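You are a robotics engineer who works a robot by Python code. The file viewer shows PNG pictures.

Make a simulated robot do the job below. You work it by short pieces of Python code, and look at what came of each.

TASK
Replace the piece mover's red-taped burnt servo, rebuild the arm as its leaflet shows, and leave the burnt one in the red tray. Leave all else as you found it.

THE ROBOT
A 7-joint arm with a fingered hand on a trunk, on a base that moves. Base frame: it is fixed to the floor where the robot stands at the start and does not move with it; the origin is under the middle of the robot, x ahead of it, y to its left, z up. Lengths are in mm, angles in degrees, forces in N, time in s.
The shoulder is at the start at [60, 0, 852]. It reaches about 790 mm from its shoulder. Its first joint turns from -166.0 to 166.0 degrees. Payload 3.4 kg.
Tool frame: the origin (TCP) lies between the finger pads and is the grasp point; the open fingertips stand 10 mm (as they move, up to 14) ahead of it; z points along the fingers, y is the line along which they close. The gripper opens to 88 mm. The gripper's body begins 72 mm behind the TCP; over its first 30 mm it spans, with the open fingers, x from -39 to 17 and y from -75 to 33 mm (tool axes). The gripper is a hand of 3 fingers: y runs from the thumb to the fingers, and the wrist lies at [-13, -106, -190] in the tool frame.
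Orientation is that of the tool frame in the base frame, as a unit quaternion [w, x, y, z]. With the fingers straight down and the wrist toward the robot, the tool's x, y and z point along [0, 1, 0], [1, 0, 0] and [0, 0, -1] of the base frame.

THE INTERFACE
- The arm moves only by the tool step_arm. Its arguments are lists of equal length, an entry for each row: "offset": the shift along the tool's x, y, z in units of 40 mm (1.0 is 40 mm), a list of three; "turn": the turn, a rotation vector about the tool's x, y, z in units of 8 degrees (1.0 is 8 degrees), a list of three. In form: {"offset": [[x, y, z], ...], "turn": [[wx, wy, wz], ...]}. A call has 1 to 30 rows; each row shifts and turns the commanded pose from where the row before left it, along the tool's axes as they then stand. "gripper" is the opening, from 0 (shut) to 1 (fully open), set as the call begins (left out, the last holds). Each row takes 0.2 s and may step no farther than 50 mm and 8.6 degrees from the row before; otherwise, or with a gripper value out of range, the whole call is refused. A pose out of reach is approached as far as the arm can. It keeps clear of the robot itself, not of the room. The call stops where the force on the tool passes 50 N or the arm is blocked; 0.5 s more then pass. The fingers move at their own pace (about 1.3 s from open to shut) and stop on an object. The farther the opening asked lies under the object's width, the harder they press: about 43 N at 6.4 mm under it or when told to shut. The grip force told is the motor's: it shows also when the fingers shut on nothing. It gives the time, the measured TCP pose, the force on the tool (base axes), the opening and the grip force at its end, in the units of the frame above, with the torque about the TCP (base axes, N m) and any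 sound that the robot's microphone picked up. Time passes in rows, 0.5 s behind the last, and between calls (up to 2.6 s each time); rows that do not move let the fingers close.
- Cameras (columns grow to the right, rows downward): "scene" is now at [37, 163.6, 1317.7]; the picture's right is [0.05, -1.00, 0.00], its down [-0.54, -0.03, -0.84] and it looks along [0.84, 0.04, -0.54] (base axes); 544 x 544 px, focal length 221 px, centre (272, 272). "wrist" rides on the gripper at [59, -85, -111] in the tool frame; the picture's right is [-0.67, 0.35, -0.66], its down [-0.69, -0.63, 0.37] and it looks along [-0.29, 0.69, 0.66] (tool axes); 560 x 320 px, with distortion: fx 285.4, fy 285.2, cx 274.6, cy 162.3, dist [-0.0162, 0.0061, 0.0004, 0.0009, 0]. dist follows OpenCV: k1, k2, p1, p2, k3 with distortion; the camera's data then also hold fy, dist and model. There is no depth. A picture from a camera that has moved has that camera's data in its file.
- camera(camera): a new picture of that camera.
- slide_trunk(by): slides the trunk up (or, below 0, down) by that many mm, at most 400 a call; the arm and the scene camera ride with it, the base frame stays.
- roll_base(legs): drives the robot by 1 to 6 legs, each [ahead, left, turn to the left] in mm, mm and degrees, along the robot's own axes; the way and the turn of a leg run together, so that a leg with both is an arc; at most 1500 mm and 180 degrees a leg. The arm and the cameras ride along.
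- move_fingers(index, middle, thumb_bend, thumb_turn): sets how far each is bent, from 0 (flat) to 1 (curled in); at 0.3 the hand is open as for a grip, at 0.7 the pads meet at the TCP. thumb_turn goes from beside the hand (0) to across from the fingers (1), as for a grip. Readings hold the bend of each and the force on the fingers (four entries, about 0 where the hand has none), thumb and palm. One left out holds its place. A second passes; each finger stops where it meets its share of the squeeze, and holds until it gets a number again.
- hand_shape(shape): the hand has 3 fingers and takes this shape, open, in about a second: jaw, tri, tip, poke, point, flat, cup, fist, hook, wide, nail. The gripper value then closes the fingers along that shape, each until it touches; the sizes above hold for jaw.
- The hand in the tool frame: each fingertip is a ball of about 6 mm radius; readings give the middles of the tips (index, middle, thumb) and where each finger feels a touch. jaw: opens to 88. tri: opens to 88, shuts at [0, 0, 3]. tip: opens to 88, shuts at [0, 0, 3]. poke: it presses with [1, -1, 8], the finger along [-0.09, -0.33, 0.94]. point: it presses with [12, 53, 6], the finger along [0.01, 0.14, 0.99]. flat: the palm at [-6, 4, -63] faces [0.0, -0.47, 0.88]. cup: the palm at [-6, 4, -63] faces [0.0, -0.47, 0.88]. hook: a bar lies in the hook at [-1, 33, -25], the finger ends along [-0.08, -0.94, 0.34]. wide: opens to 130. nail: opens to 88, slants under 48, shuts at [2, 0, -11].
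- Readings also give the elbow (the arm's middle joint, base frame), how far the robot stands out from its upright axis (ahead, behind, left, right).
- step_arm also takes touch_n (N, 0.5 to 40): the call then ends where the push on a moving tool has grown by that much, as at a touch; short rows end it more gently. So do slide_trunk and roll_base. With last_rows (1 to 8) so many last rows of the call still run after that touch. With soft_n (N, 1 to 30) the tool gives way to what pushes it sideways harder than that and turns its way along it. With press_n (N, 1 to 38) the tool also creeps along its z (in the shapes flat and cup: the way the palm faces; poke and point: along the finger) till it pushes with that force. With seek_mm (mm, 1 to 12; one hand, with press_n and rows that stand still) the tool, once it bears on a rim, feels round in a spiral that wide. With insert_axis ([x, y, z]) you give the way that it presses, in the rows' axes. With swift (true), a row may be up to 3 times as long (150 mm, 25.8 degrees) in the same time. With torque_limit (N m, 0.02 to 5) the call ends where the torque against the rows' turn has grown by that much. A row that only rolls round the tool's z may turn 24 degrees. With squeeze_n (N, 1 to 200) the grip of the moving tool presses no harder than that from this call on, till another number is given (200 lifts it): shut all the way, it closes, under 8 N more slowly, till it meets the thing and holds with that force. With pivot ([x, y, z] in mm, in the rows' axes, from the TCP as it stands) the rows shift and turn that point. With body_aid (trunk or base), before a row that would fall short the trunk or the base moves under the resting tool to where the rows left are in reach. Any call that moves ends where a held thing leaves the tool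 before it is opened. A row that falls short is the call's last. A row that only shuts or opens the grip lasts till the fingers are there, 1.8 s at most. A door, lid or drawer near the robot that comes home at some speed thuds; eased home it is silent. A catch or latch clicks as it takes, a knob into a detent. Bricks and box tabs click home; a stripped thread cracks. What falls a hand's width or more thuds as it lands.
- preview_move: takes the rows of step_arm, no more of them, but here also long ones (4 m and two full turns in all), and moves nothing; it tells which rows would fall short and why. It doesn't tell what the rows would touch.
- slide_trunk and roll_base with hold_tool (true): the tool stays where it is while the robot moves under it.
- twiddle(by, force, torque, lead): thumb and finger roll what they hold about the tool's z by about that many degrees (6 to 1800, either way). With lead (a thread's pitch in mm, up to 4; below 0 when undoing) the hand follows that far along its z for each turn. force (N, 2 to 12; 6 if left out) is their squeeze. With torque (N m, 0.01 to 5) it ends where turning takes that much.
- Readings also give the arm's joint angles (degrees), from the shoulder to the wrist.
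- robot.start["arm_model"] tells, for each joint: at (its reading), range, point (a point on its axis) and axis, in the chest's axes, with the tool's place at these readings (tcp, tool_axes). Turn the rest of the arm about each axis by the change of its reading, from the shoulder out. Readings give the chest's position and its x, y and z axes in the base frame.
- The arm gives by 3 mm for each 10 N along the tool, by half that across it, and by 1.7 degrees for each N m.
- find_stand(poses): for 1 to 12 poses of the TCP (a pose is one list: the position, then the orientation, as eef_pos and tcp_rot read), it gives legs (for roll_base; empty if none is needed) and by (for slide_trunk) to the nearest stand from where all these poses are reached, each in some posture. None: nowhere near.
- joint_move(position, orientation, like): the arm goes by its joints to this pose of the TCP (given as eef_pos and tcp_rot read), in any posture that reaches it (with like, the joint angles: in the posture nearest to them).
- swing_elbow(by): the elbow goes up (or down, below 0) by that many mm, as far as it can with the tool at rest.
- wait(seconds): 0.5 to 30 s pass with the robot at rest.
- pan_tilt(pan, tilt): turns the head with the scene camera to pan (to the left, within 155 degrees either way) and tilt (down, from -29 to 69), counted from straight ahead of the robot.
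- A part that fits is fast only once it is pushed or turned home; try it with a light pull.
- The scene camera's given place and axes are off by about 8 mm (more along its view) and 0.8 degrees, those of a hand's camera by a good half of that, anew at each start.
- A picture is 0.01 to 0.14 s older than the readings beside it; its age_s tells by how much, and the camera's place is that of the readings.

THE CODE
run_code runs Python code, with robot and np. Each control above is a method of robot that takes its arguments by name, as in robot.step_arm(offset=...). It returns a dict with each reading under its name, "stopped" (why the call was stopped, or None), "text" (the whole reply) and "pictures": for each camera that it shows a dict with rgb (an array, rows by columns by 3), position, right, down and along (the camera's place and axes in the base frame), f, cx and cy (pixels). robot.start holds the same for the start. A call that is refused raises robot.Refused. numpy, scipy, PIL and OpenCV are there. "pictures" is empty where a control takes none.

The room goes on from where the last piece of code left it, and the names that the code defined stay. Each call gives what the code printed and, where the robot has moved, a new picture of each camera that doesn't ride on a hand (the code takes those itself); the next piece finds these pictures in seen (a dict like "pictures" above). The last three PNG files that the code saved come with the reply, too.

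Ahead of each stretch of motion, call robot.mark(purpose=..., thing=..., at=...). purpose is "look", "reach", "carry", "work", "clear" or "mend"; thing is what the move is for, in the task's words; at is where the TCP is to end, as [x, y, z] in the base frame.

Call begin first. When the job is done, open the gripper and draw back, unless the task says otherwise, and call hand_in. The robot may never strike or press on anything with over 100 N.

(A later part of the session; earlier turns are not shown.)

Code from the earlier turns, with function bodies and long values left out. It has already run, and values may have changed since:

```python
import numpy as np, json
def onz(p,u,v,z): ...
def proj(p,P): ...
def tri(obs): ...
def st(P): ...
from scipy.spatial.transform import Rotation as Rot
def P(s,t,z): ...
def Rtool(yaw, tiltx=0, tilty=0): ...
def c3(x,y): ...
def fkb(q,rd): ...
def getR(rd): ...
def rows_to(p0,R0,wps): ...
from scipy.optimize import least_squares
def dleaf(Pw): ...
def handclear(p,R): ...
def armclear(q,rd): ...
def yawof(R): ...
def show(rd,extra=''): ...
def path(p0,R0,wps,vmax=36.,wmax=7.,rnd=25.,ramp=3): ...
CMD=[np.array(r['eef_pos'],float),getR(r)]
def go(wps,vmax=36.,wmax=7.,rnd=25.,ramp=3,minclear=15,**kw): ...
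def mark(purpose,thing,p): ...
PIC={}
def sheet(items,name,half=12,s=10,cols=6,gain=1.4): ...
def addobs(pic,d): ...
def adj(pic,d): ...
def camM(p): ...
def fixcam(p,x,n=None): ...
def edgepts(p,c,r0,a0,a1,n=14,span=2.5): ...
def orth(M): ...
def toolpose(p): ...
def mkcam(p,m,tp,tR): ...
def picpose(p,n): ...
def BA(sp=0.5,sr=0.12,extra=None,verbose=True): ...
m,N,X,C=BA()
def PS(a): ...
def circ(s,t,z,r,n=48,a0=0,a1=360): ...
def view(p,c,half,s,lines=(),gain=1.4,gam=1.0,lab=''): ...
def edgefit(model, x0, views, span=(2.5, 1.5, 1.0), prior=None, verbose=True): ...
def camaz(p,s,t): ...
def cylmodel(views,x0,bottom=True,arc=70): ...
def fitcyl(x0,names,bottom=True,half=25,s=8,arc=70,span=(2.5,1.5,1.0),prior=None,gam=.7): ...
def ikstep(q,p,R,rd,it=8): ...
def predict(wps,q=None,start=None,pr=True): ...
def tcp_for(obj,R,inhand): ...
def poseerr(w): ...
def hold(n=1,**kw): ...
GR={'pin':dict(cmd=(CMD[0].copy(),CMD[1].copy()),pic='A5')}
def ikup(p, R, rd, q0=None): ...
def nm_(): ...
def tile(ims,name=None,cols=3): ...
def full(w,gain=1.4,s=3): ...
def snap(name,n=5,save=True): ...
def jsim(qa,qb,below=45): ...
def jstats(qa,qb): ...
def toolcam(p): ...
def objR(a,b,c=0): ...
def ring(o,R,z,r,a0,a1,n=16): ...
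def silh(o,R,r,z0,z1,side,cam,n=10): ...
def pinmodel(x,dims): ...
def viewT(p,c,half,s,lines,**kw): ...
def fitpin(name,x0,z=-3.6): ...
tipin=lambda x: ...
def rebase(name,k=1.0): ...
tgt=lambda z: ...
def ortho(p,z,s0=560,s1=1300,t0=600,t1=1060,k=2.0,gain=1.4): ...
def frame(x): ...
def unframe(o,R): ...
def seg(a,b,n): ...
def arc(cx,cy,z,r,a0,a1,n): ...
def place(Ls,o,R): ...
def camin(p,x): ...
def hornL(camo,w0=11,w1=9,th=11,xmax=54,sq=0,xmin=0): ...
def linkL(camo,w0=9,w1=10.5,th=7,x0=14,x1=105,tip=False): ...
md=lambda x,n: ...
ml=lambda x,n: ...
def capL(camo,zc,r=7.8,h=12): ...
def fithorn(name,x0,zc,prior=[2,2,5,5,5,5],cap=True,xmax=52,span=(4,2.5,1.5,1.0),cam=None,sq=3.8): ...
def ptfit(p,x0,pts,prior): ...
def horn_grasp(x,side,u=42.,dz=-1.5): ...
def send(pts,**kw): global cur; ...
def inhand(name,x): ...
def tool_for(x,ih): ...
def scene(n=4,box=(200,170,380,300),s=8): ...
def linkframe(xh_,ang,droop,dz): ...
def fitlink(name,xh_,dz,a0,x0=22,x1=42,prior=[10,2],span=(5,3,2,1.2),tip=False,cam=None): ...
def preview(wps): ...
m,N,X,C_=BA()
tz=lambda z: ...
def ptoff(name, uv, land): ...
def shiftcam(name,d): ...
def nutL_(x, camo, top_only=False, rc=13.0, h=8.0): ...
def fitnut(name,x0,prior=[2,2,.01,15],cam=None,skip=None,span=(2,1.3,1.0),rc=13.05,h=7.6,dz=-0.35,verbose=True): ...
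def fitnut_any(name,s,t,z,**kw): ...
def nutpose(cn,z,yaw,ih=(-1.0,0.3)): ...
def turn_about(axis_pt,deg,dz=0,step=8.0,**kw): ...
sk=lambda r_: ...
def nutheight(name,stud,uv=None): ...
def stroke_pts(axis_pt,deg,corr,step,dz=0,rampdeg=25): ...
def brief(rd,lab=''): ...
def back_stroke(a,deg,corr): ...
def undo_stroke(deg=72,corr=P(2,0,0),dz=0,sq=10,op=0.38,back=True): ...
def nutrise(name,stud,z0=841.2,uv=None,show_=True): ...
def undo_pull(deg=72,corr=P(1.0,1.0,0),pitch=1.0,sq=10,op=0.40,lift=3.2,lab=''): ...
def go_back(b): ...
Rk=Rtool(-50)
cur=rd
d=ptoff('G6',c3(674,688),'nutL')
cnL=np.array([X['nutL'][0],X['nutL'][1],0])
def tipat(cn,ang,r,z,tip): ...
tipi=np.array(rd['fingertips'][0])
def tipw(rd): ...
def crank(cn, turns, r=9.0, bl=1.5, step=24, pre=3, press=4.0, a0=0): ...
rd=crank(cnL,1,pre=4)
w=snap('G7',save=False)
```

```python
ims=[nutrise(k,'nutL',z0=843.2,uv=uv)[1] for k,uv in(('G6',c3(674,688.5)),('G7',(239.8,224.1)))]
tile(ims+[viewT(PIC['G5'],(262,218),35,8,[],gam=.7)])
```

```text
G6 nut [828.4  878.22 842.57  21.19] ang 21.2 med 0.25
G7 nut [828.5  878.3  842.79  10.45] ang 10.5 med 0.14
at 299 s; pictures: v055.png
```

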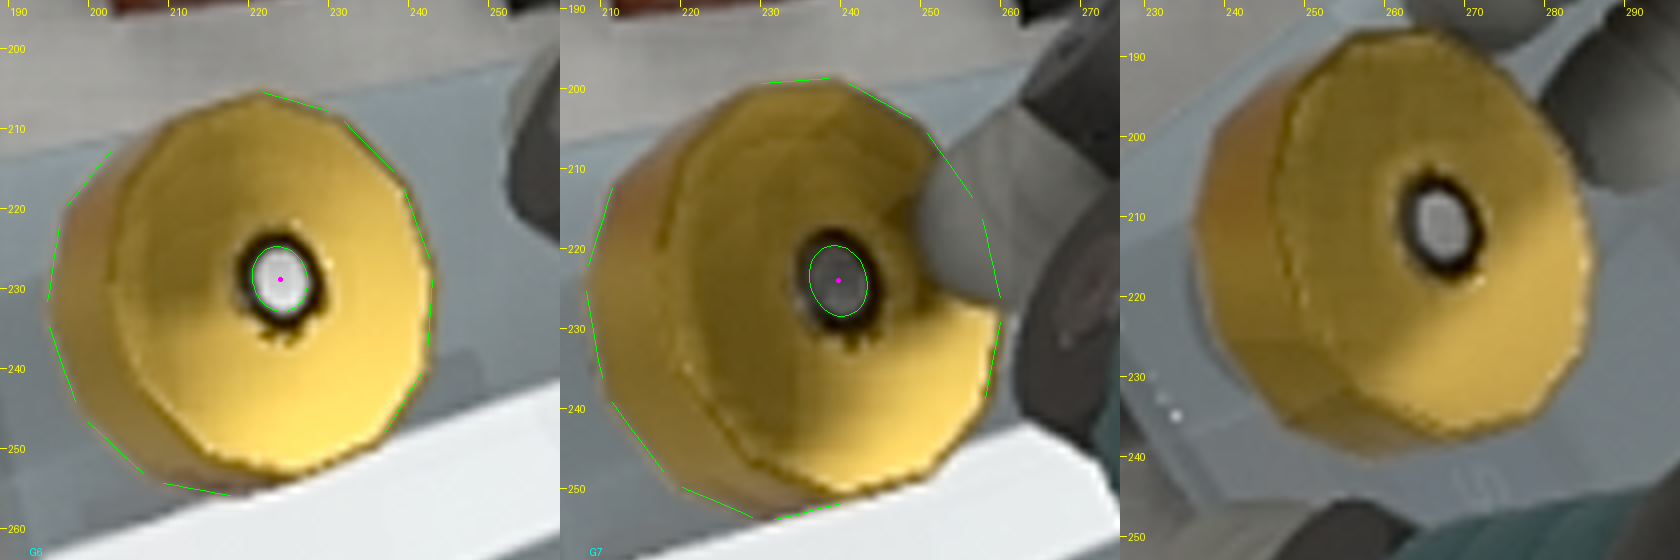

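```python
tipi=np.array([2.2,0.6,2.6])
Rk2=Rtool(-50,-35)
def tipat(cn,ang,r,z,R): return cn+P(r*np.cos(np.radians(ang)),r*np.sin(np.radians(ang)),z)-R@tipi,R
wps=[tipat(cnL,0,9,853,Rk),tipat(cnL,0,9,853,Rk2)]
predict(wps)
rebase('G7',0.5)
rd=go(wps,vmax=6,wmax=7,rnd=1,ramp=1); show(rd); print(tipw(rd))
rd=crank(cnL,1,pre=5,press=5.0); show(rd); print(rd['fingertips'],tipw(rd))
w=snap('G8',save=False); tile([viewT(w,(255,218),45,8,[],gam=.7)])
```

```text
pred q [-24.  66.   9.  82.  85. -75. -35.] elbow [ 815.3  579.5 1189.5] end {'up': 119, 'el': 84, 'fore': 41, 'hand': 115} worst {'up': 119, 'el': 84, 'fore': 41, 'hand': 112} err 0.0
 t=300.6 stop= None tcp [836.7 876.8 854. ] yaw -49.5 zax [0.436 0.371] F [0.4 0.8 0.1] Tq [ 0.03 -0.01 -0.02] w 0.0 grip 0.0 ff [0.1, 0.0, 0.0, 0.0, 0.1, 0.1]
   q [-23.9, 65.9, 8.8, 81.5, 84.6, -74.3, -35.2] elbow [ 818.1  582.1 1189. ] clear {'up': 119, 'el': 84, 'fore': 42, 'hand': 116} trunk 3.0 {}
[  4.9  -0.4 851.6]
 t=305.2 stop= None tcp [838.7 878.4 850.4] yaw -49.8 zax [0.439 0.372] F [ 0.7 -2.   6.2] Tq [ 0.01 -0.01  0.01] w 0.0 grip 0.1 ff [6.3, 0.0, 0.0, 0.1, 0.1, 0.0]
   q [-23.7, 66.9, 8.6, 80.4, 84.5, -74.2, -35.1] elbow [ 818.4  582.9 1184.8] clear {'up': 116, 'el': 80, 'fore': 42, 'hand': 121} trunk 3.0 {'touch': [[4.1, -6.3, 4.4], None, None]}
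[[2.9, -5.0, 1.2], [-7.9, -2.6, -39.2], [5.5, -3.1, -34.1]] [  6.    0.1 846.5]
at 305 s; pictures: scene, v056.png
```

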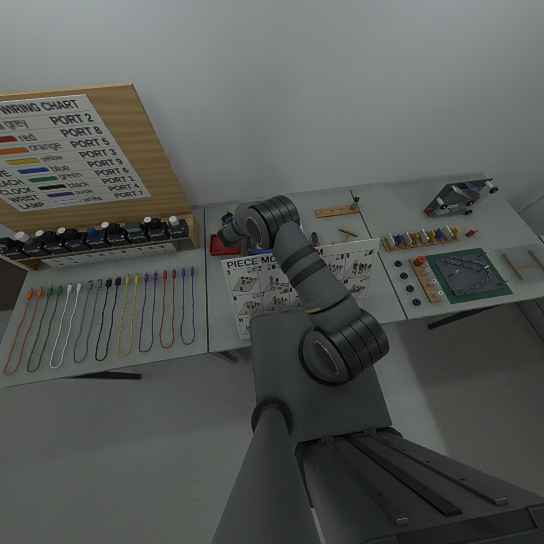

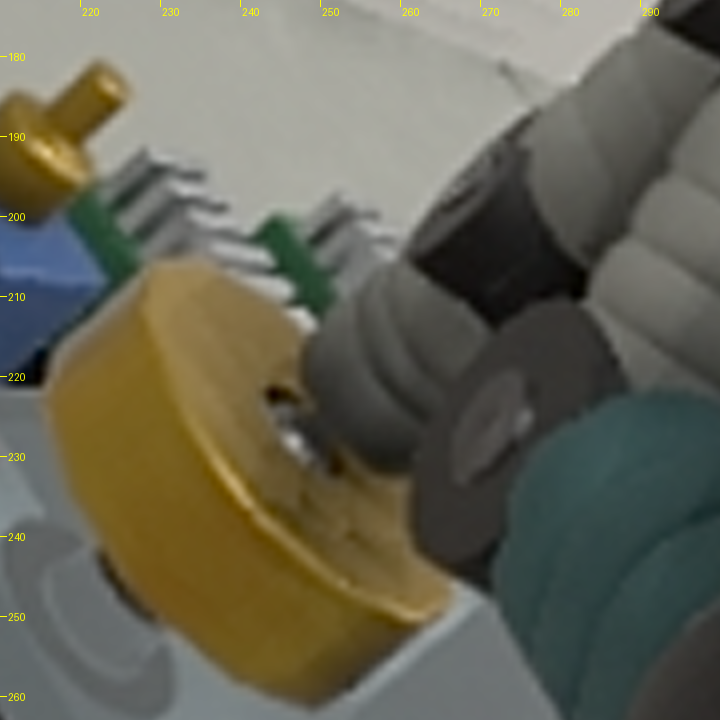

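```python
s_=st(X['nutL'])
x,Ls=fitnut_any('G8',s_[0],s_[1],843.2,prior=[.3,.3,3,15],span=(3,2,1.2),skip=lambda r_:abs(r_)>150 or -150<r_<-100 )
tile([view(C['G8'],(240,232),35,12,Ls+[circ(s_[0],s_[1],s_[2],2.15),circ(x[0],x[1],x[2],3.3)],gam=.7)])
full(PIC['G8'],s=2)
```

```text
G8 nut [829.1  878.19 843.03  20.  ] ang 20.0 med 0.12
at 305 s; pictures: v057.png, v058.png
```

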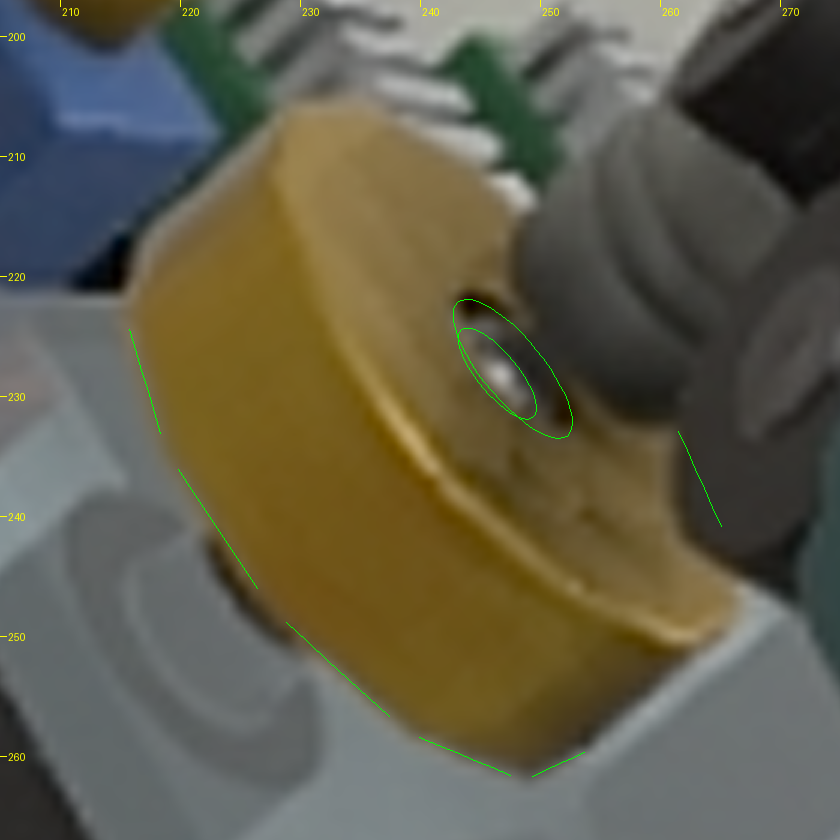

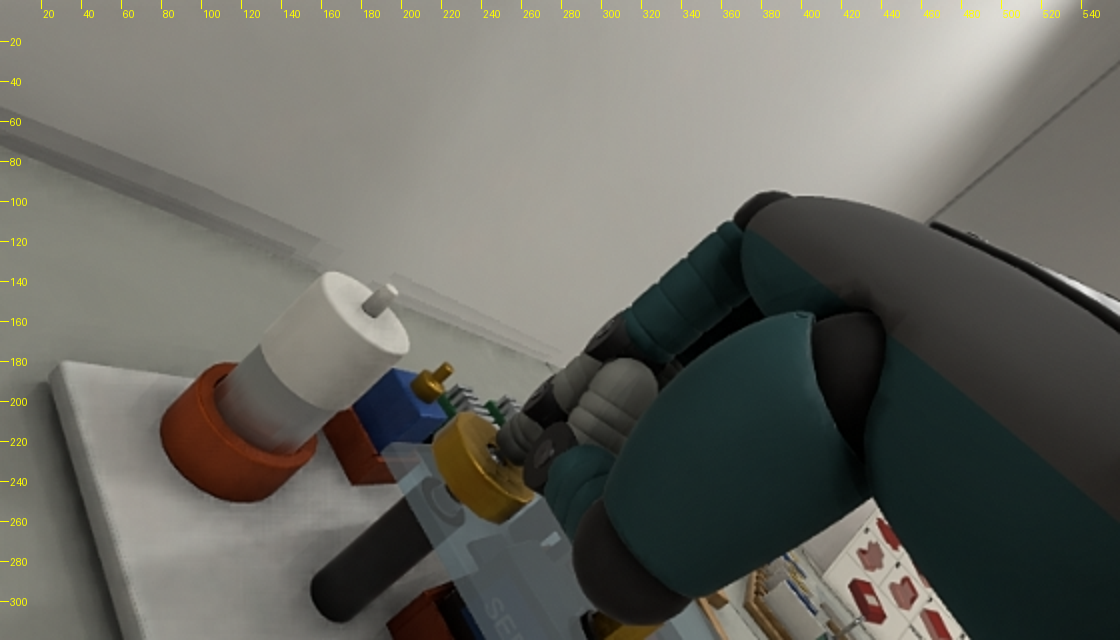

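```python
CMD[0]=np.array(cur['eef_pos'],float)
mark('reach','the rear left nut',nutpose(cnL,842,-72)[0])
rd=go([(CMD[0]+[0,0,10],CMD[1]),nutpose(cnL,868,-72)],vmax=10,wmax=8,ramp=2,rnd=4)
rd=robot.hand_shape(shape='jaw'); cur=rd
rd=go([nutpose(cnL,860,-72)],vmax=3,ramp=1,gripper=0.44)
w=snap('G9',save=False); print(poseerr(w)); rebase('G9',0.7)
rd=go([nutpose(cnL,841.7,-72)],vmax=5,ramp=1,touch_n=3); brief(rd)
w=snap('G10',save=False); x,Ls=fitnut_any('G10',828.4,878.4,843.2); print('nut in hand',(C['G10']['tR'].T@(P(*x[:3])-C['G10']['tp'])).round(1))
def undo_pull(deg=72,corr=P(0.5,1.5,0),pitch=1.0,sq=10,op=0.40,lift=3.2,lab='',step=12):
    a=CMD[0]+CMD[1]@np.array([-1.0,0.5,0]); dz=pitch*deg/360
    rd=hold(1,gripper=0.0,squeeze_n=sq)
    for stp in(step,9,8.4):
        pts=stroke_pts(a,deg,corr,stp,dz,rampdeg=40); pts+=[(pts[-1][0]+[0,0,lift],pts[-1][1])]*3
        try: rd=send(pts); break
        except robot.Refused: continue
    mf=st(rd['mean force']); print(lab,'t=%.0f'%rd['clock'],st(rd['eef_pos']),'F',mf,'Tz',rd['torque'][2],'grip',rd['finger forces'][:2],rd['finger forces'][4])
    return rd,mf,(a+corr+[0,0,dz+lift],-deg,-corr+[0,0,-lift],op)
def go_back(b):
    for stp in(14.5,12,8.4):
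        try: return send([(CMD[0].copy(),CMD[1].copy())]*2+stroke_pts(b[0],b[1],b[2],stp,rampdeg=abs(b[1])),gripper=b[3])
        except robot.Refused: continue
mark('work','the rear left nut, unscrew',CMD[0])
rd,mf,b=undo_pull()
w=snap('G11',n=2,save=False)
tile([viewT(PIC[k],(262,218),35,8,[],gam=.7) for k in('G10','G11')])
```

```text
(array([ 1.7,  2.6, -3.2]), array([-0.16, -0.12,  0.32]))
 t=311.3 None [826.3 878.8 841.5] yaw -72 F [ 1.6 -0.3 -0.7] Tz -0.01 w 39.1 tips [[5.0, 25.0, 3.0], [-9.0, 25.0, 3.0], [-0.0, -26.0, 2.0]] q [-8.0, 68.0, 25.0, 62.0, 114.0, -72.0, -56.0]
G10 nut [828.26 878.51 843.2   -7.96] ang 22.0 med 0.19
nut in hand [-0.4  1.4 -1.8]
 t=315 [827.6 879.8 842.2] F [-0.4 -1.  -3.8] Tz -0.03 grip [4.9, 3.7] 8.3
at 315 s; pictures: scene, v059.png
```

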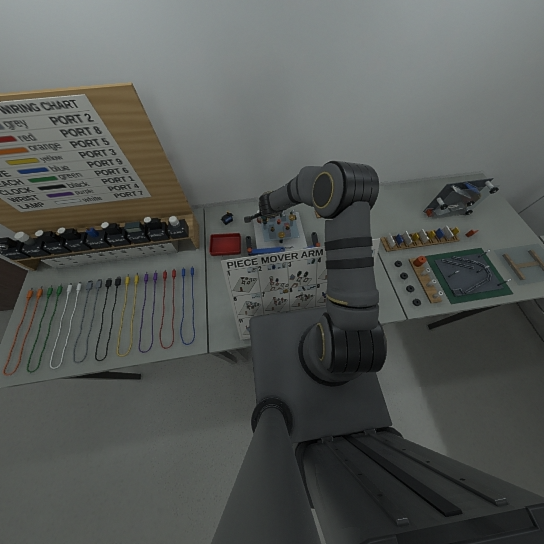

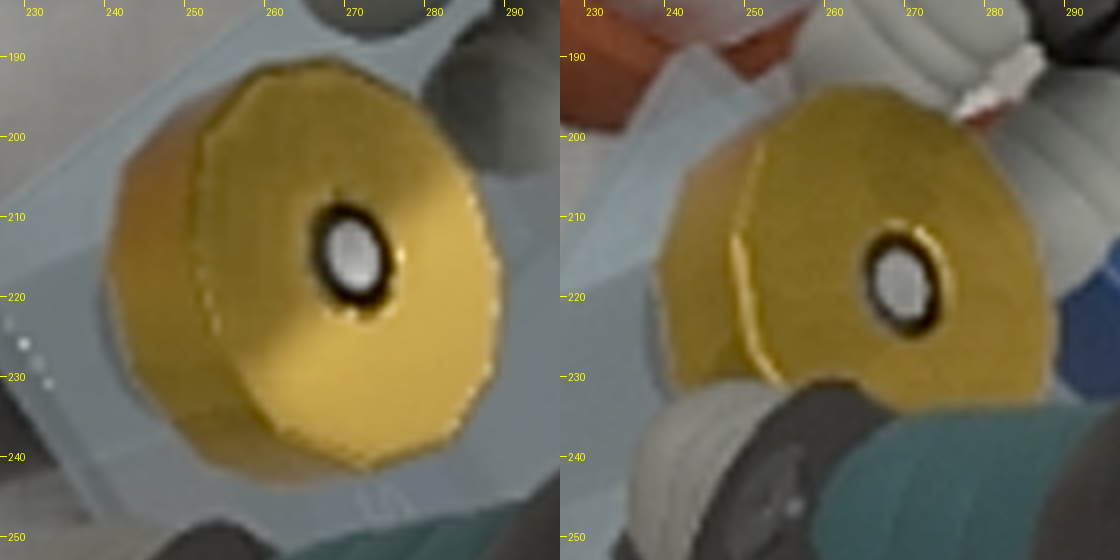

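```python
def undo_loop(n,**kw):
    global b
    ks=[]
    for i in range(n):
        go_back(b)
        rd,mf,b=undo_pull(lab='stroke %d'%i,**kw)
        snap('H%d'%i,n=1,save=False); ks.append('H%d'%i)
        if rd['stopped'] or mf[2]>-1.5: print('free?',rd['stopped']); break
    ks=ks[-8:]
    tile([viewT(PIC[k],(262,218),35,5.5,[],gam=.7) for k in ks],cols=4)
undo_loop(8)
```

```text
stroke 0 t=322 [827.3 880.3 842.2] F [-0.6 -0.8 -5.2] Tz -0.01 grip [6.5, 3.6] 9.4
stroke 1 t=329 [826.8 878.  842.7] F [-1.7  1.6 -4.6] Tz -0.01 grip [8.5, 3.2] 10.1
stroke 2 t=336 [827.5 878.3 843. ] F [-2.6 -1.3 -3.4] Tz -0.01 grip [5.4, 3.1] 9.4
stroke 3 t=343 [826.4 879.7 842.4] F [-2.7 -0.1 -4.1] Tz -0.01 grip [6.4, 2.5] 9.4
stroke 4 t=350 [826.8 879.4 842.6] F [-2.3 -0.3 -4.1] Tz -0.01 grip [6.7, 2.0] 9.3
stroke 5 t=357 [826.3 879.5 843.3] F [-0.9 -2.5 -5. ] Tz -0.01 grip [4.5, 2.7] 10.0
stroke 6 t=364 [825.9 879.9 845. ] F [-2.  -3.  -4.4] Tz -0.02 grip [4.2, 2.8] 10.2
stroke 7 t=372 [828.  878.1 845.2] F [-2.6 -0.6 -1.1] Tz 0.0 grip [5.2, 3.5] 9.6
free? None
at 372 s; pictures: scene, v060.png
```

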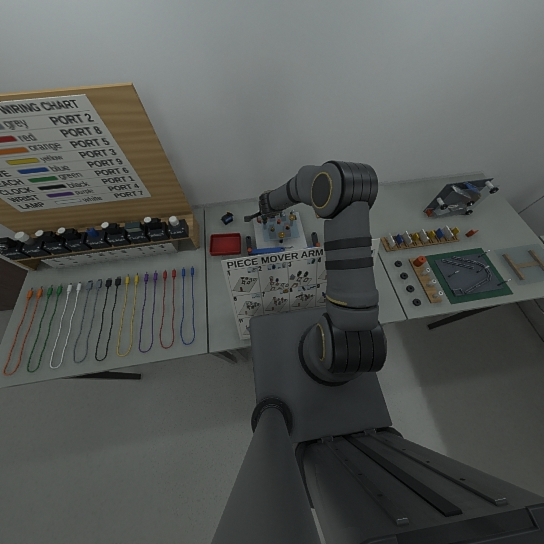

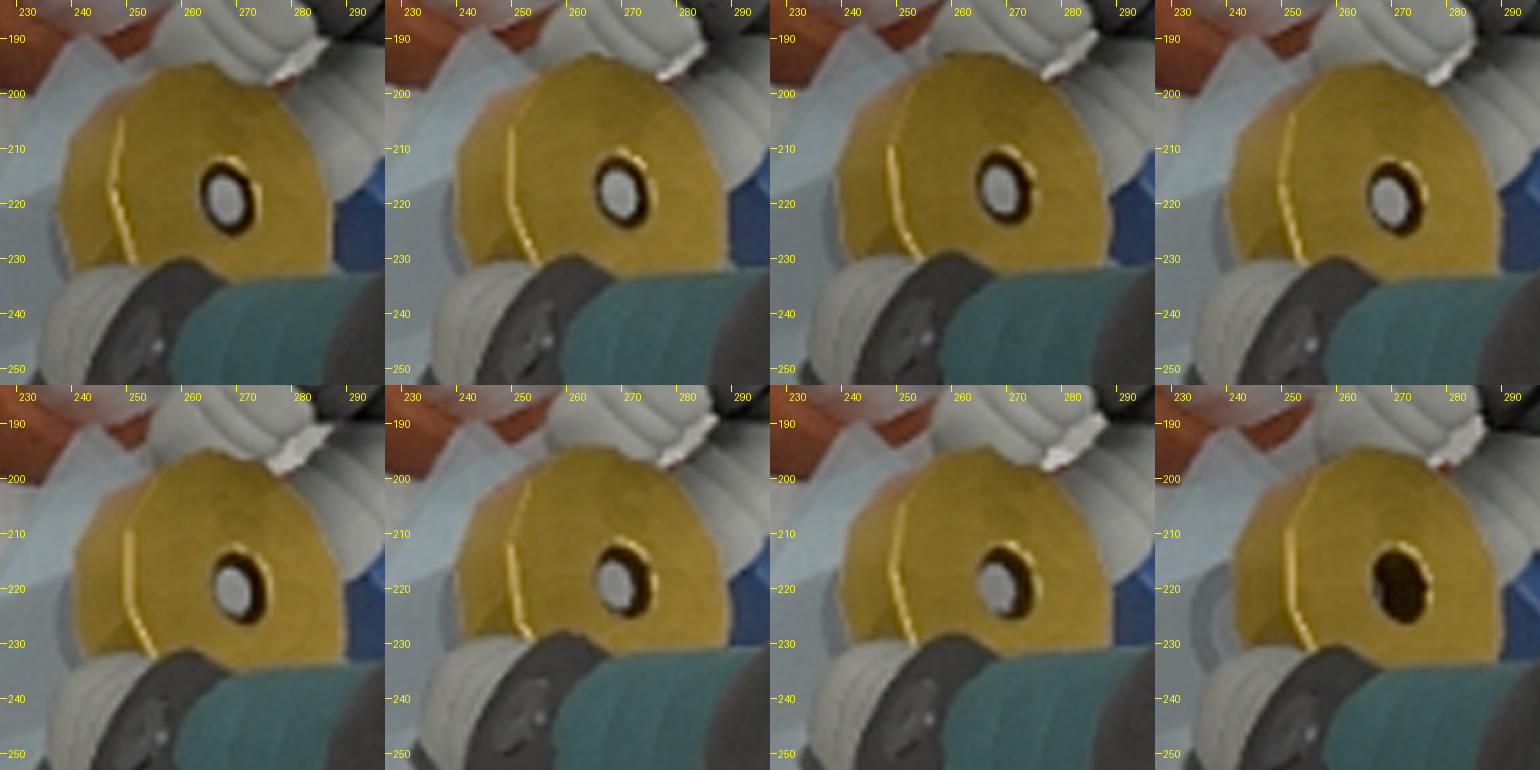

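```python
mark('work','the rear left nut, off its stud',CMD[0]+[0,0,14])
rd=go([(CMD[0]+[0,0,14],CMD[1])],vmax=3,ramp=1,touch_n=4); brief(rd)
w=snap('H9',save=False)
def fitnut_hand(name,x0=(-1,0,-1.5)):
    # nut in the tool frame, assumed level: returns centre of its top in tool axes
    c=C[name]; g=st(c['tp']+c['tR']@np.array(x0,float))
    x,Ls=fitnut_any(name,*g,prior=[2,2,.01,15],skip=sk,span=(3,2,1.2))
    xh=edgefit(lambda y,n:[circ(y[0],y[1],x[2],3.35,16,0,337)],x[:2],{name:c},prior=[1,1],span=(2,1.2),verbose=False)
    print('hole',xh.round(1)); x[:2]=(x[:2]+xh)/2
    return c['tR'].T@(P(*x[:3])-c['tp']),view(c,x[:3],35,7,Ls+[circ(xh[0],xh[1],x[2],3.35)],gam=.7,lab=name)
ih,im=fitnut_hand('H9',(-1.5,0,-2)); print(ih); tile([im])
```

```text
t=373.2 None [827.1 879.5 859.9] yaw -0 F [ 0.4 -0.2 -0.7] Tz 0.0 w 19.9 tips [[5.0, 14.0, 3.0], [-9.0, 14.0, 3.0], [-0.0, -18.0, 2.0]] q [7.0, 48.0, 23.0, 96.0, 88.0, -18.0, -91.0]
H9 nut [830.21 879.83 861.7   -2.88] ang 27.1 med 0.15
hole [830.4 879.5]
[-2.90410903 -0.679831   -2.03863355]
at 373 s; pictures: scene, v061.png
```

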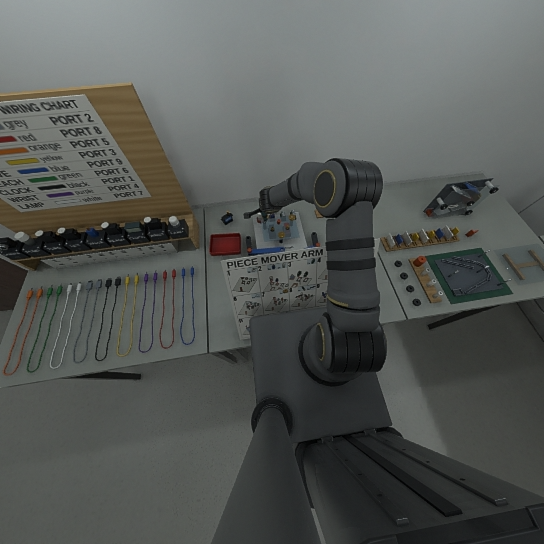

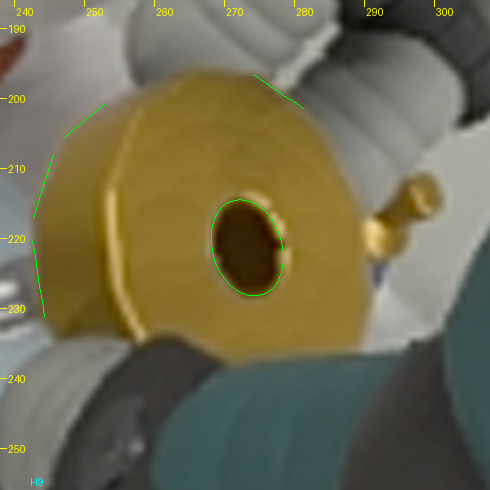

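```python
PARK={'L':(1120,870),'R':(1072,868),'F':(1026,868)}
def park_nut(key,yaw=-58):
    cn=P(*PARK[key],0)
    mark('carry','a brass nut, to the table',cn+[0,0,790])
    wps=[(CMD[0]+[0,0,22],CMD[1]),nutpose(cn,875,yaw),nutpose(cn,803,yaw)]
    predict(wps)
    rd=go(wps,vmax=30,rnd=22)
    rd=go([nutpose(cn,786,yaw)],vmax=3,ramp=1,touch_n=3); show(rd)
    mark('clear','a brass nut',CMD[0]+[0,0,40])
    rd=hold(1,gripper=0.42)
    w=snap('P'+key,save=False)
    x,Ls=fitnut_any('P'+key,*PARK[key],788.4,prior=[3,3,.01,15],span=(5,3,2,1.2)); GR['nut'+key]=x
    tile([view(C['P'+key],(262,218),50,6,Ls,gam=.7)])
park_nut('L')
```

```text
pred q [ 21.  61.   9.  80. 102. -31. -74.] elbow [1003.2  582.3 1210.7] end {'up': 134, 'el': 105, 'fore': 85, 'hand': 158} worst {'up': 134, 'el': 105, 'fore': 85, 'hand': 121} err 0.0
 t=378.8 stop= stopped in row 7: the force on the tool changed by as much as was asked; the commanded pose now lies on the row's line, as far along as the tool got tcp [1119.5  872.   789.3] yaw -58.2 zax [-0.002  0.   ] F [0.1 0.7 0.9] Tq [-0.02 -0.05  0.03] w 18.5 grip 8.9 ff [4.1, 4.7, 0.0, 0.0, 8.0, 0.0]
   q [20.8, 63.4, 9.8, 78.6, 100.8, -31.4, -72.6] elbow [1004.1  585.  1197.9] clear {'up': 126, 'el': 95, 'fore': 79, 'hand': 162} trunk 3.0 {'touch': [[4.8, 9.7, 3.0], [-8.3, 11.5, 5.2], [-0.3, -12.9, 2.8]]}
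PL nut [1123.08  869.62  788.4    16.22] ang 16.2 med 0.36
at 380 s; pictures: scene, v062.png
```

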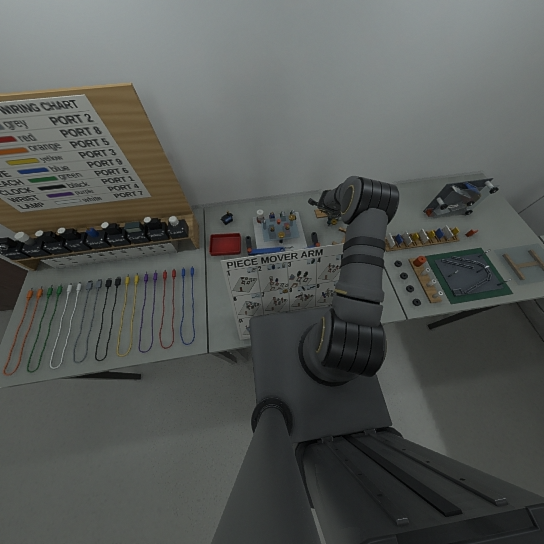

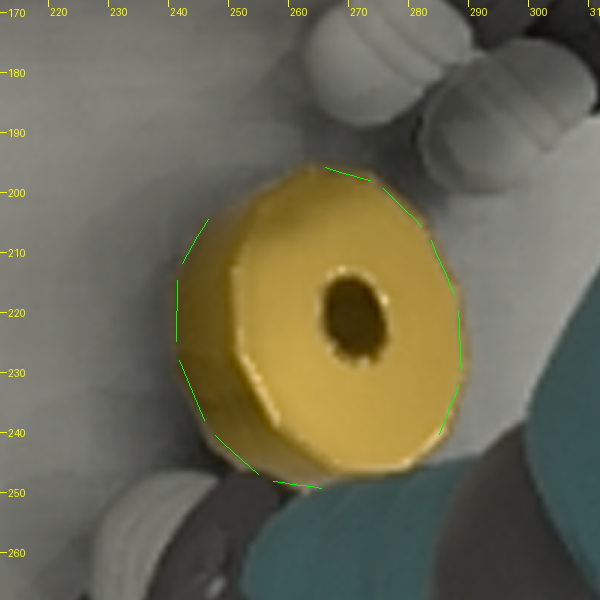

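```python
def approach_nut(key,yaw,ztop=841.1,zg=840.3,name='N'):
    cn=np.r_[X['nut'+key][:2],0]
    mark('reach','the next brass nut',nutpose(cn,zg,yaw)[0])
    wps=[(CMD[0]+[0,0,max(10,880-CMD[0][2])],CMD[1]),nutpose(cn,885,yaw),nutpose(cn,857,yaw)]
    q=predict(wps+[nutpose(cn,zg,yaw)])
    rd=go(wps,vmax=30,rnd=18,gripper=0.44); show(rd)
    snap(name+'a',save=False); x,Ls=fitnut_any(name+'a',*st(cn)[:2],ztop,prior=[3,3,.01,15],span=(4,2.5,1.2))
    d=cn-P(x[0],x[1],0); print('pic offset',st(d),poseerr(PIC[name+'a'])[0]); shiftcam(name+'a',d*0.7); rebase(name+'a',0.8)
    rd=go([nutpose(cn,zg,yaw)],vmax=4,ramp=1,touch_n=3); brief(rd)
    snap(name+'b',save=False); x,Ls=fitnut_any(name+'b',*st(cn)[:2],ztop,prior=[3,3,.01,15],span=(4,2.5,1.2))
    ih=C[name+'b']['tR'].T@(P(*x[:3])-C[name+'b']['tp']); print('nut in hand',ih.round(1))
    tile([view(C[name+'b'],(262,218),50,6,Ls,gam=.7)])
    return cn,q,ih
cn,q,ih=approach_nut('R',-84,name='NR')
predict([nutpose(cn,841,y) for y in(-60,-35,-10)])
```

```text
pred q [  0.  65.  18.  66. 120. -68. -56.] elbow [ 913.4  602.1 1195.5] end {'up': 116, 'el': 90, 'fore': 111, 'hand': 203} worst {'up': 116, 'el': 90, 'fore': 81, 'hand': 152} err 0.0
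 t=383.6 stop= None tcp [937.7 880.5 857.4] yaw -83.9 zax [0.001 0.004] F [-0.  -0.4  0.2] Tq [-0.03  0.03 -0.03] w 37.9 grip 0.0 ff [0.1, 0.1, 0.0, 0.0, 0.0, 0.0]
   q [1.4, 62.7, 19.9, 66.6, 119.7, -69.7, -56.5] elbow [ 917.8  597.6 1204.2] clear {'up': 123, 'el': 99, 'fore': 119, 'hand': 204} trunk 3.0 {}
NRa nut [938.82 878.43 841.1   -0.52] ang 29.5 med 0.14
pic offset [-1.  -0.8  0. ] [0.1 1.9 1.2]
 t=385.2 None [938.1 879.1 840.7] yaw -84 F [-0.  -0.6 -0.6] Tz 0.01 w 37.9 tips [[5.0, 25.0, 3.0], [-9.0, 26.0, 3.0], [-2.0, -26.0, 1.0]] q [1.0, 65.0, 20.0, 65.0, 119.0, -69.0, -56.0]
NRb nut [939.01 878.11 841.1   -0.23] ang 29.8 med 0.23
nut in hand [-1.   0.5  0.7]
pred q [ 13.  48.  15.  98.  75. -13. -77.] elbow [ 963.9  564.6 1263.1] end {'up': 165, 'el': 159, 'fore': 92, 'hand': 119} worst {'up': 117, 'el': 91, 'fore': 92, 'hand': 119} err 0.0
at 385 s; pictures: scene, v063.png
```

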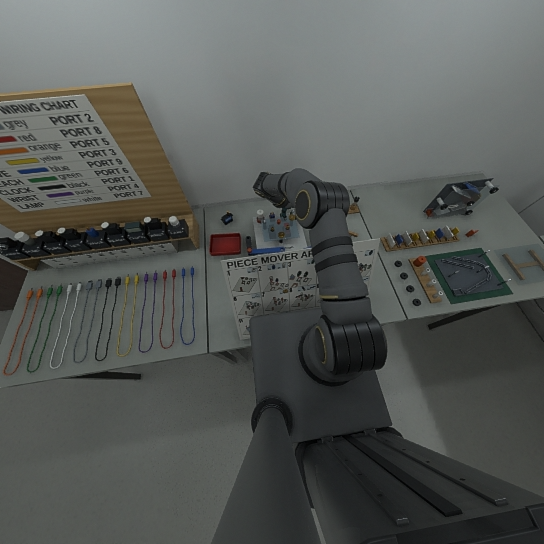

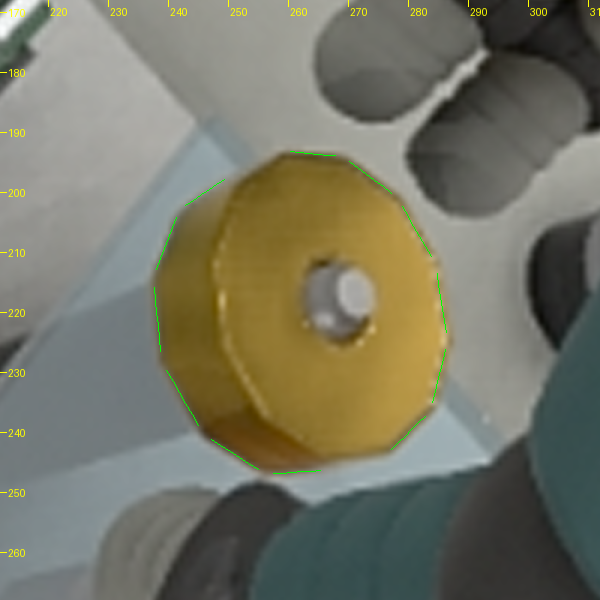

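```python
def still(n): return [(CMD[0].copy(),CMD[1].copy())]*n
def stroke(deg,corr=P(1.0,0.5,0),sq=10,dz=0,step=12,lab='',tail=0,lift=0,ih=(-1.0,0.5),**kw):
    a=CMD[0]+CMD[1]@np.array([ih[0],ih[1],0])
    hold(1,gripper=0.0,squeeze_n=sq)
    for stp in(step,9,8.4):
        pts=stroke_pts(a,deg,corr,min(stp,step),dz,rampdeg=40)
        if tail: pts+=[(pts[-1][0]+[0,0,lift],pts[-1][1])]*tail
        try: rd=send(pts,**kw); break
        except robot.Refused: continue
    mf=st(rd.get('mean force',rd['contact_force']))
    print(lab,'t=%.0f'%rd['clock'],rd['stopped'] or '',st(rd['eef_pos']),'F',mf,'Tz',rd['torque'][2],'tips x',np.round(np.array(rd['fingertips'])[:,0]),'J6',rd['joint angles'][5],'J3',rd['joint angles'][2])
    return rd,mf,(a+corr+[0,0,dz+lift],-deg,-corr+[0,0,-lift],0.40)
mark('work','the rear right nut, unscrew',CMD[0])
send([(CMD[0]+[0,0,-1.2],CMD[1])])
rd,mf,b=stroke(72,sq=21,step=8,lab='break'); snap('I0',n=1,save=False)
go_back(b); snap('I1',save=False)
rd,mf,b=stroke(72,dz=.2,lab='1'); snap('I2',n=1,save=False)
go_back(b); snap('I3',save=False)
for k in('I1','I3'):
    x,Ls=fitnut_any(k,*st(cn)[:2],841.3,prior=[3,3,.01,15],span=(4,2.5,1.2)); print((C[k]['tR'].T@(P(*x[:3])-C[k]['tp'])).round(1))
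tile([viewT(PIC[k],(262,218),35,5.5,[],gam=.7) for k in('I0','I1','I2','I3')],cols=4)
```

```text
break t=390  [934.6 879.7 840.3] F [-4.7  7.6  0.3] Tz -0.05 tips x [ 5. -9.  9.] J6 -13.6 J3 14.2
1 t=397  [933.5 878.8 840.7] F [-7.6  2.2  1.1] Tz -0.03 tips x [ 4. -9.  8.] J6 -13.9 J3 14.3
I1 nut [938.17 877.9  841.3   13.38] ang 13.4 med 0.22
[-1.2  0.1 -0.7]
I3 nut [937.64 877.43 841.3   12.96] ang 13.0 med 0.25
[-1.3 -0.6 -1.6]
at 401 s; pictures: scene, v064.png
```

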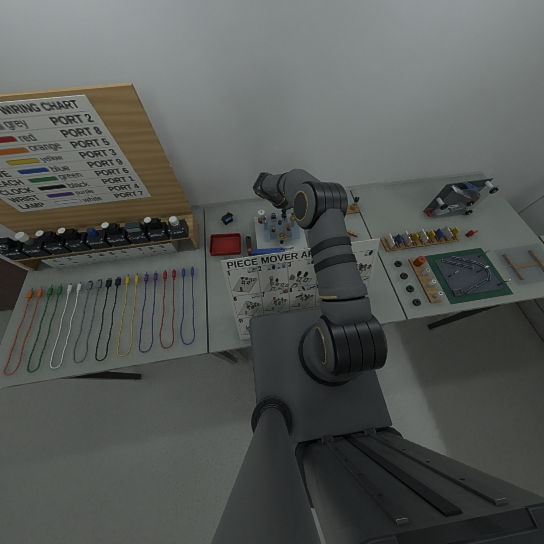

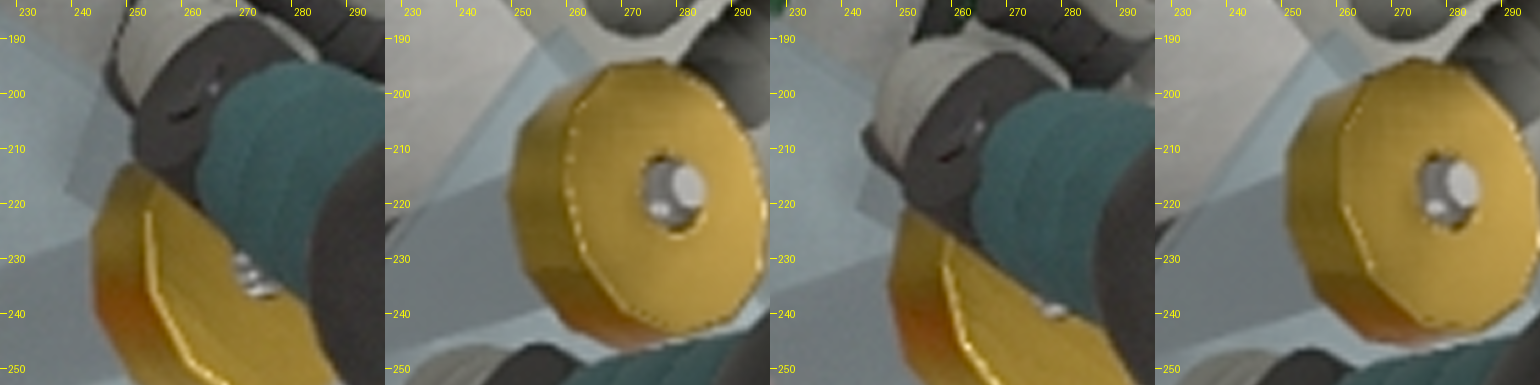

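```python
print(poseerr(PIC['I3']),st(C['I3']['tp']),st(C['NRb']['tp']),st(CMD[0]))
for k,uv in(('NRb',(270.5,217)),('I1',(282,217)),('I3',(282,217))): print(k,st(onz(C[k],*uv,843.3)))
full(PIC['NRb'],s=2); full(PIC['I3'],s=2)
```

```text
(array([0.7, 0.2, 0.4]), array([ 0.03,  0.08, -0.25])) [938.1 878.8 839.7] [938.4 879.1 841.8] [937.4 878.6 839.3]
NRb [938.8 878.4 843.3]
I1 [942.8 873.5 843.3]
I3 [942.2 873.7 843.3]
at 401 s; pictures: v065.png, v066.png
```

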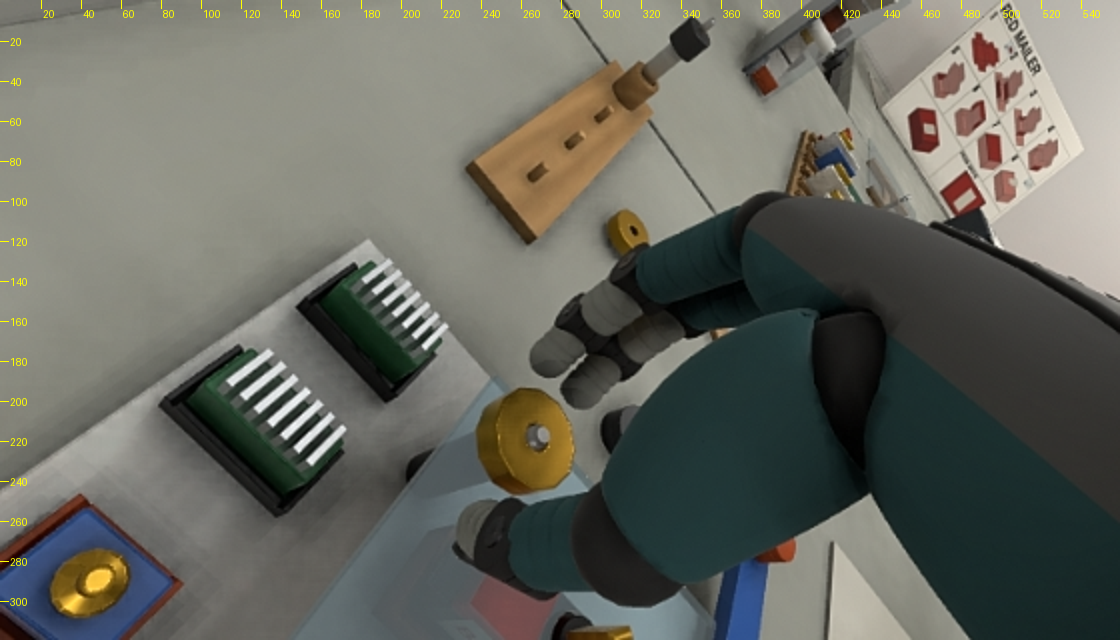

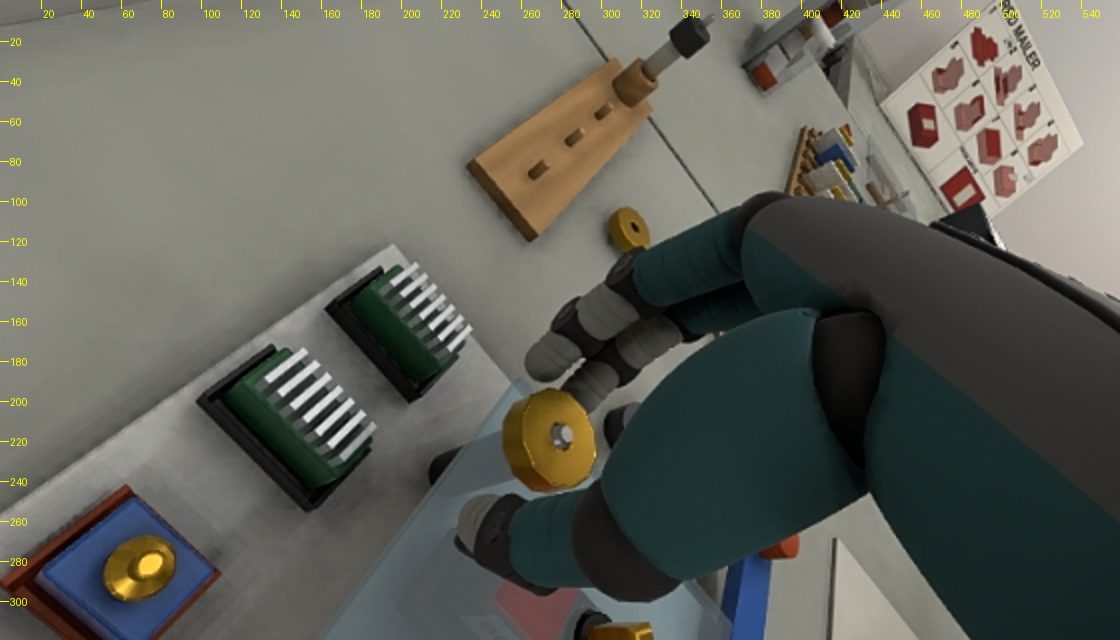

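```python
MOV0={k:X[k].copy() for k in('nutL','nutR','nutF','shaftL','shaftR','plateBR','plateFR','pin')}
def c2(x,y): return (x/2-.5,y/2-.5)
MOV0['micro']=tri([(C['NRb'],*c2(98,579)),(C['D4'],*c3(131,97)),(C['G6'],*c3(733,476))])[0]; print(st(MOV0['micro']),tri([(C['NRb'],*c2(98,579)),(C['D4'],*c3(131,97)),(C['G6'],*c3(733,476))])[1])
MOV0['plateBL']=tri([(C['A1'],*c3(76,188)),(C['E6'],*c3(108,124)),(C['G6'],*c3(264,458)),(C['F4'],*c3(584,381))])[0]; print(st(MOV0['plateBL']))
MOV0['plateFL']=onz(C['E6'],*c3(886,936),789.6)
MOV0['knob']=P(883.16,863.4,846.4)
MC=P(882.7,834,0); MV=np.zeros(3)
def mv(Pw,x=None):
    x=MV if x is None else x; Rz=Rot.from_euler('z',x[2],degrees=True).as_matrix()
    return (np.array(Pw)-MC)@Rz.T+MC+P(x[0],x[1],0)
def fitmover(obs,x0=None):
    f=lambda x:np.concatenate([proj(C[n],mv(MOV0[k],x))[0]-uv for n,k,uv in obs])
    s=least_squares(f,MV if x0 is None else x0); print('mover',s.x.round(2),'res',s.fun.round(1)); return s.x
_=fitmover([('NRb','nutR',(270.5,217)),('NRb','plateBR',c2(369,238)),('NRb','micro',c2(98,579))])
MV=fitmover([('I3','nutR',(282,217)),('I3','plateBR',c2(392,243)),('I3','micro',c2(148,564))])
cn=mv(MOV0['nutR'])*[1,1,0]; print(st(cn))
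ims=[]
for k in('I1','I3'):
    x,Ls=fitnut_any(k,*st(cn)[:2],841.2,prior=[3,3,.01,15],span=(3,2,1.2)); print((C[k]['tR'].T@(P(*x[:3])-C[k]['tp'])).round(1)); ims.append(view(C[k],x[:3],35,8,Ls,gam=.7))
tile(ims)
```

```text
[865.8 922.6 831.2] [1.0597173489404945, 0.6625082317691033, 0.7256951818945766]
[784.7 945.8 788.8]
mover [0.83 0.41 0.4 ] res [-0.4  0.4 -0.6  0.2  0.3 -0.3]
mover [ 3.5  -3.08 -1.08] res [ 0.2  0.3 -0.1 -0.5 -0.  -0. ]
[942.2 873.5   0. ]
I1 nut [942.55 873.55 841.2    6.15] ang 6.2 med 0.18
[-6.   4.1 -0.7]
I3 nut [942.78 873.29 841.2   19.5 ] ang 19.5 med 0.11
[-5.9  4.1 -1.6]
at 401 s; pictures: v067.png
```

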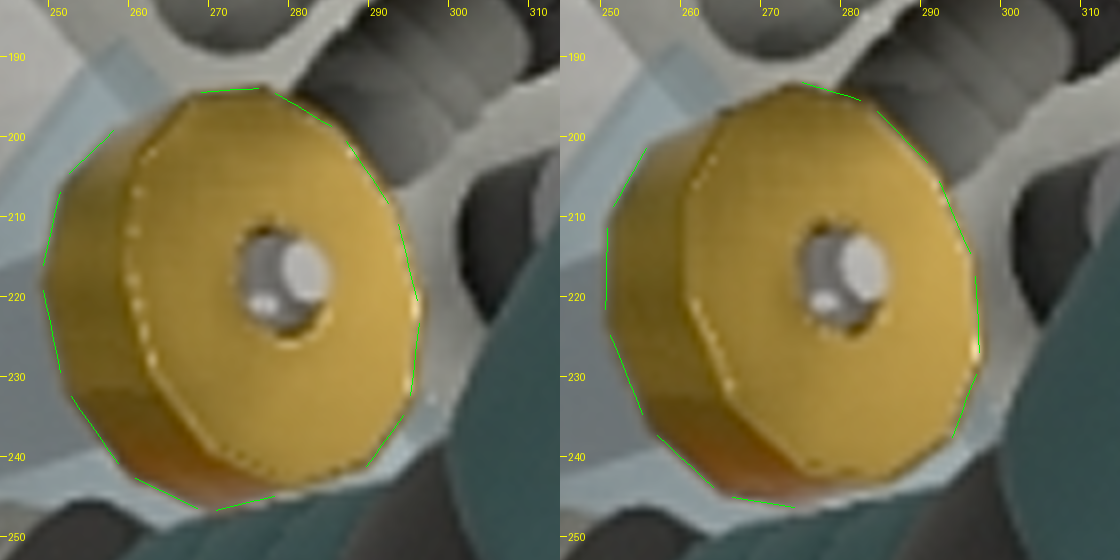

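```python
import inspect
snap('R10')
print(MV, st(mv(MOV0['nutR'])), st(CMD[0]), yawof(CMD[1]), poseerr(PIC['R10']))
g=st(mv(MOV0['nutR']))
x,Ls=fitnut_any('R10',g[0],g[1],841.1,prior=[3,3,.01,15],span=(3,2,1.2))
c=C['R10']; print('in hand',c['tR'].T@(P(*x[:3])-c['tp']))
tile([view(c,(262,218),60,8,Ls,gam=.7)])
print(list(MOV0))
```

```text
[ 3.50336231 -3.07917065 -1.07806604] [942.2 873.5 843.3] [937.4 878.6 839.3] -84.0 (array([0.7, 0.2, 0.4]), array([ 0.03,  0.08, -0.25]))
R10 nut [942.85 873.27 841.1   20.16] ang 20.2 med 0.11
in hand [-5.95899672  4.12671301 -1.45303628]
['nutL', 'nutR', 'nutF', 'shaftL', 'shaftR', 'plateBR', 'plateFR', 'pin', 'micro', 'plateBL', 'plateFL', 'knob']
at 401 s; pictures: v068.png, v069.png
```

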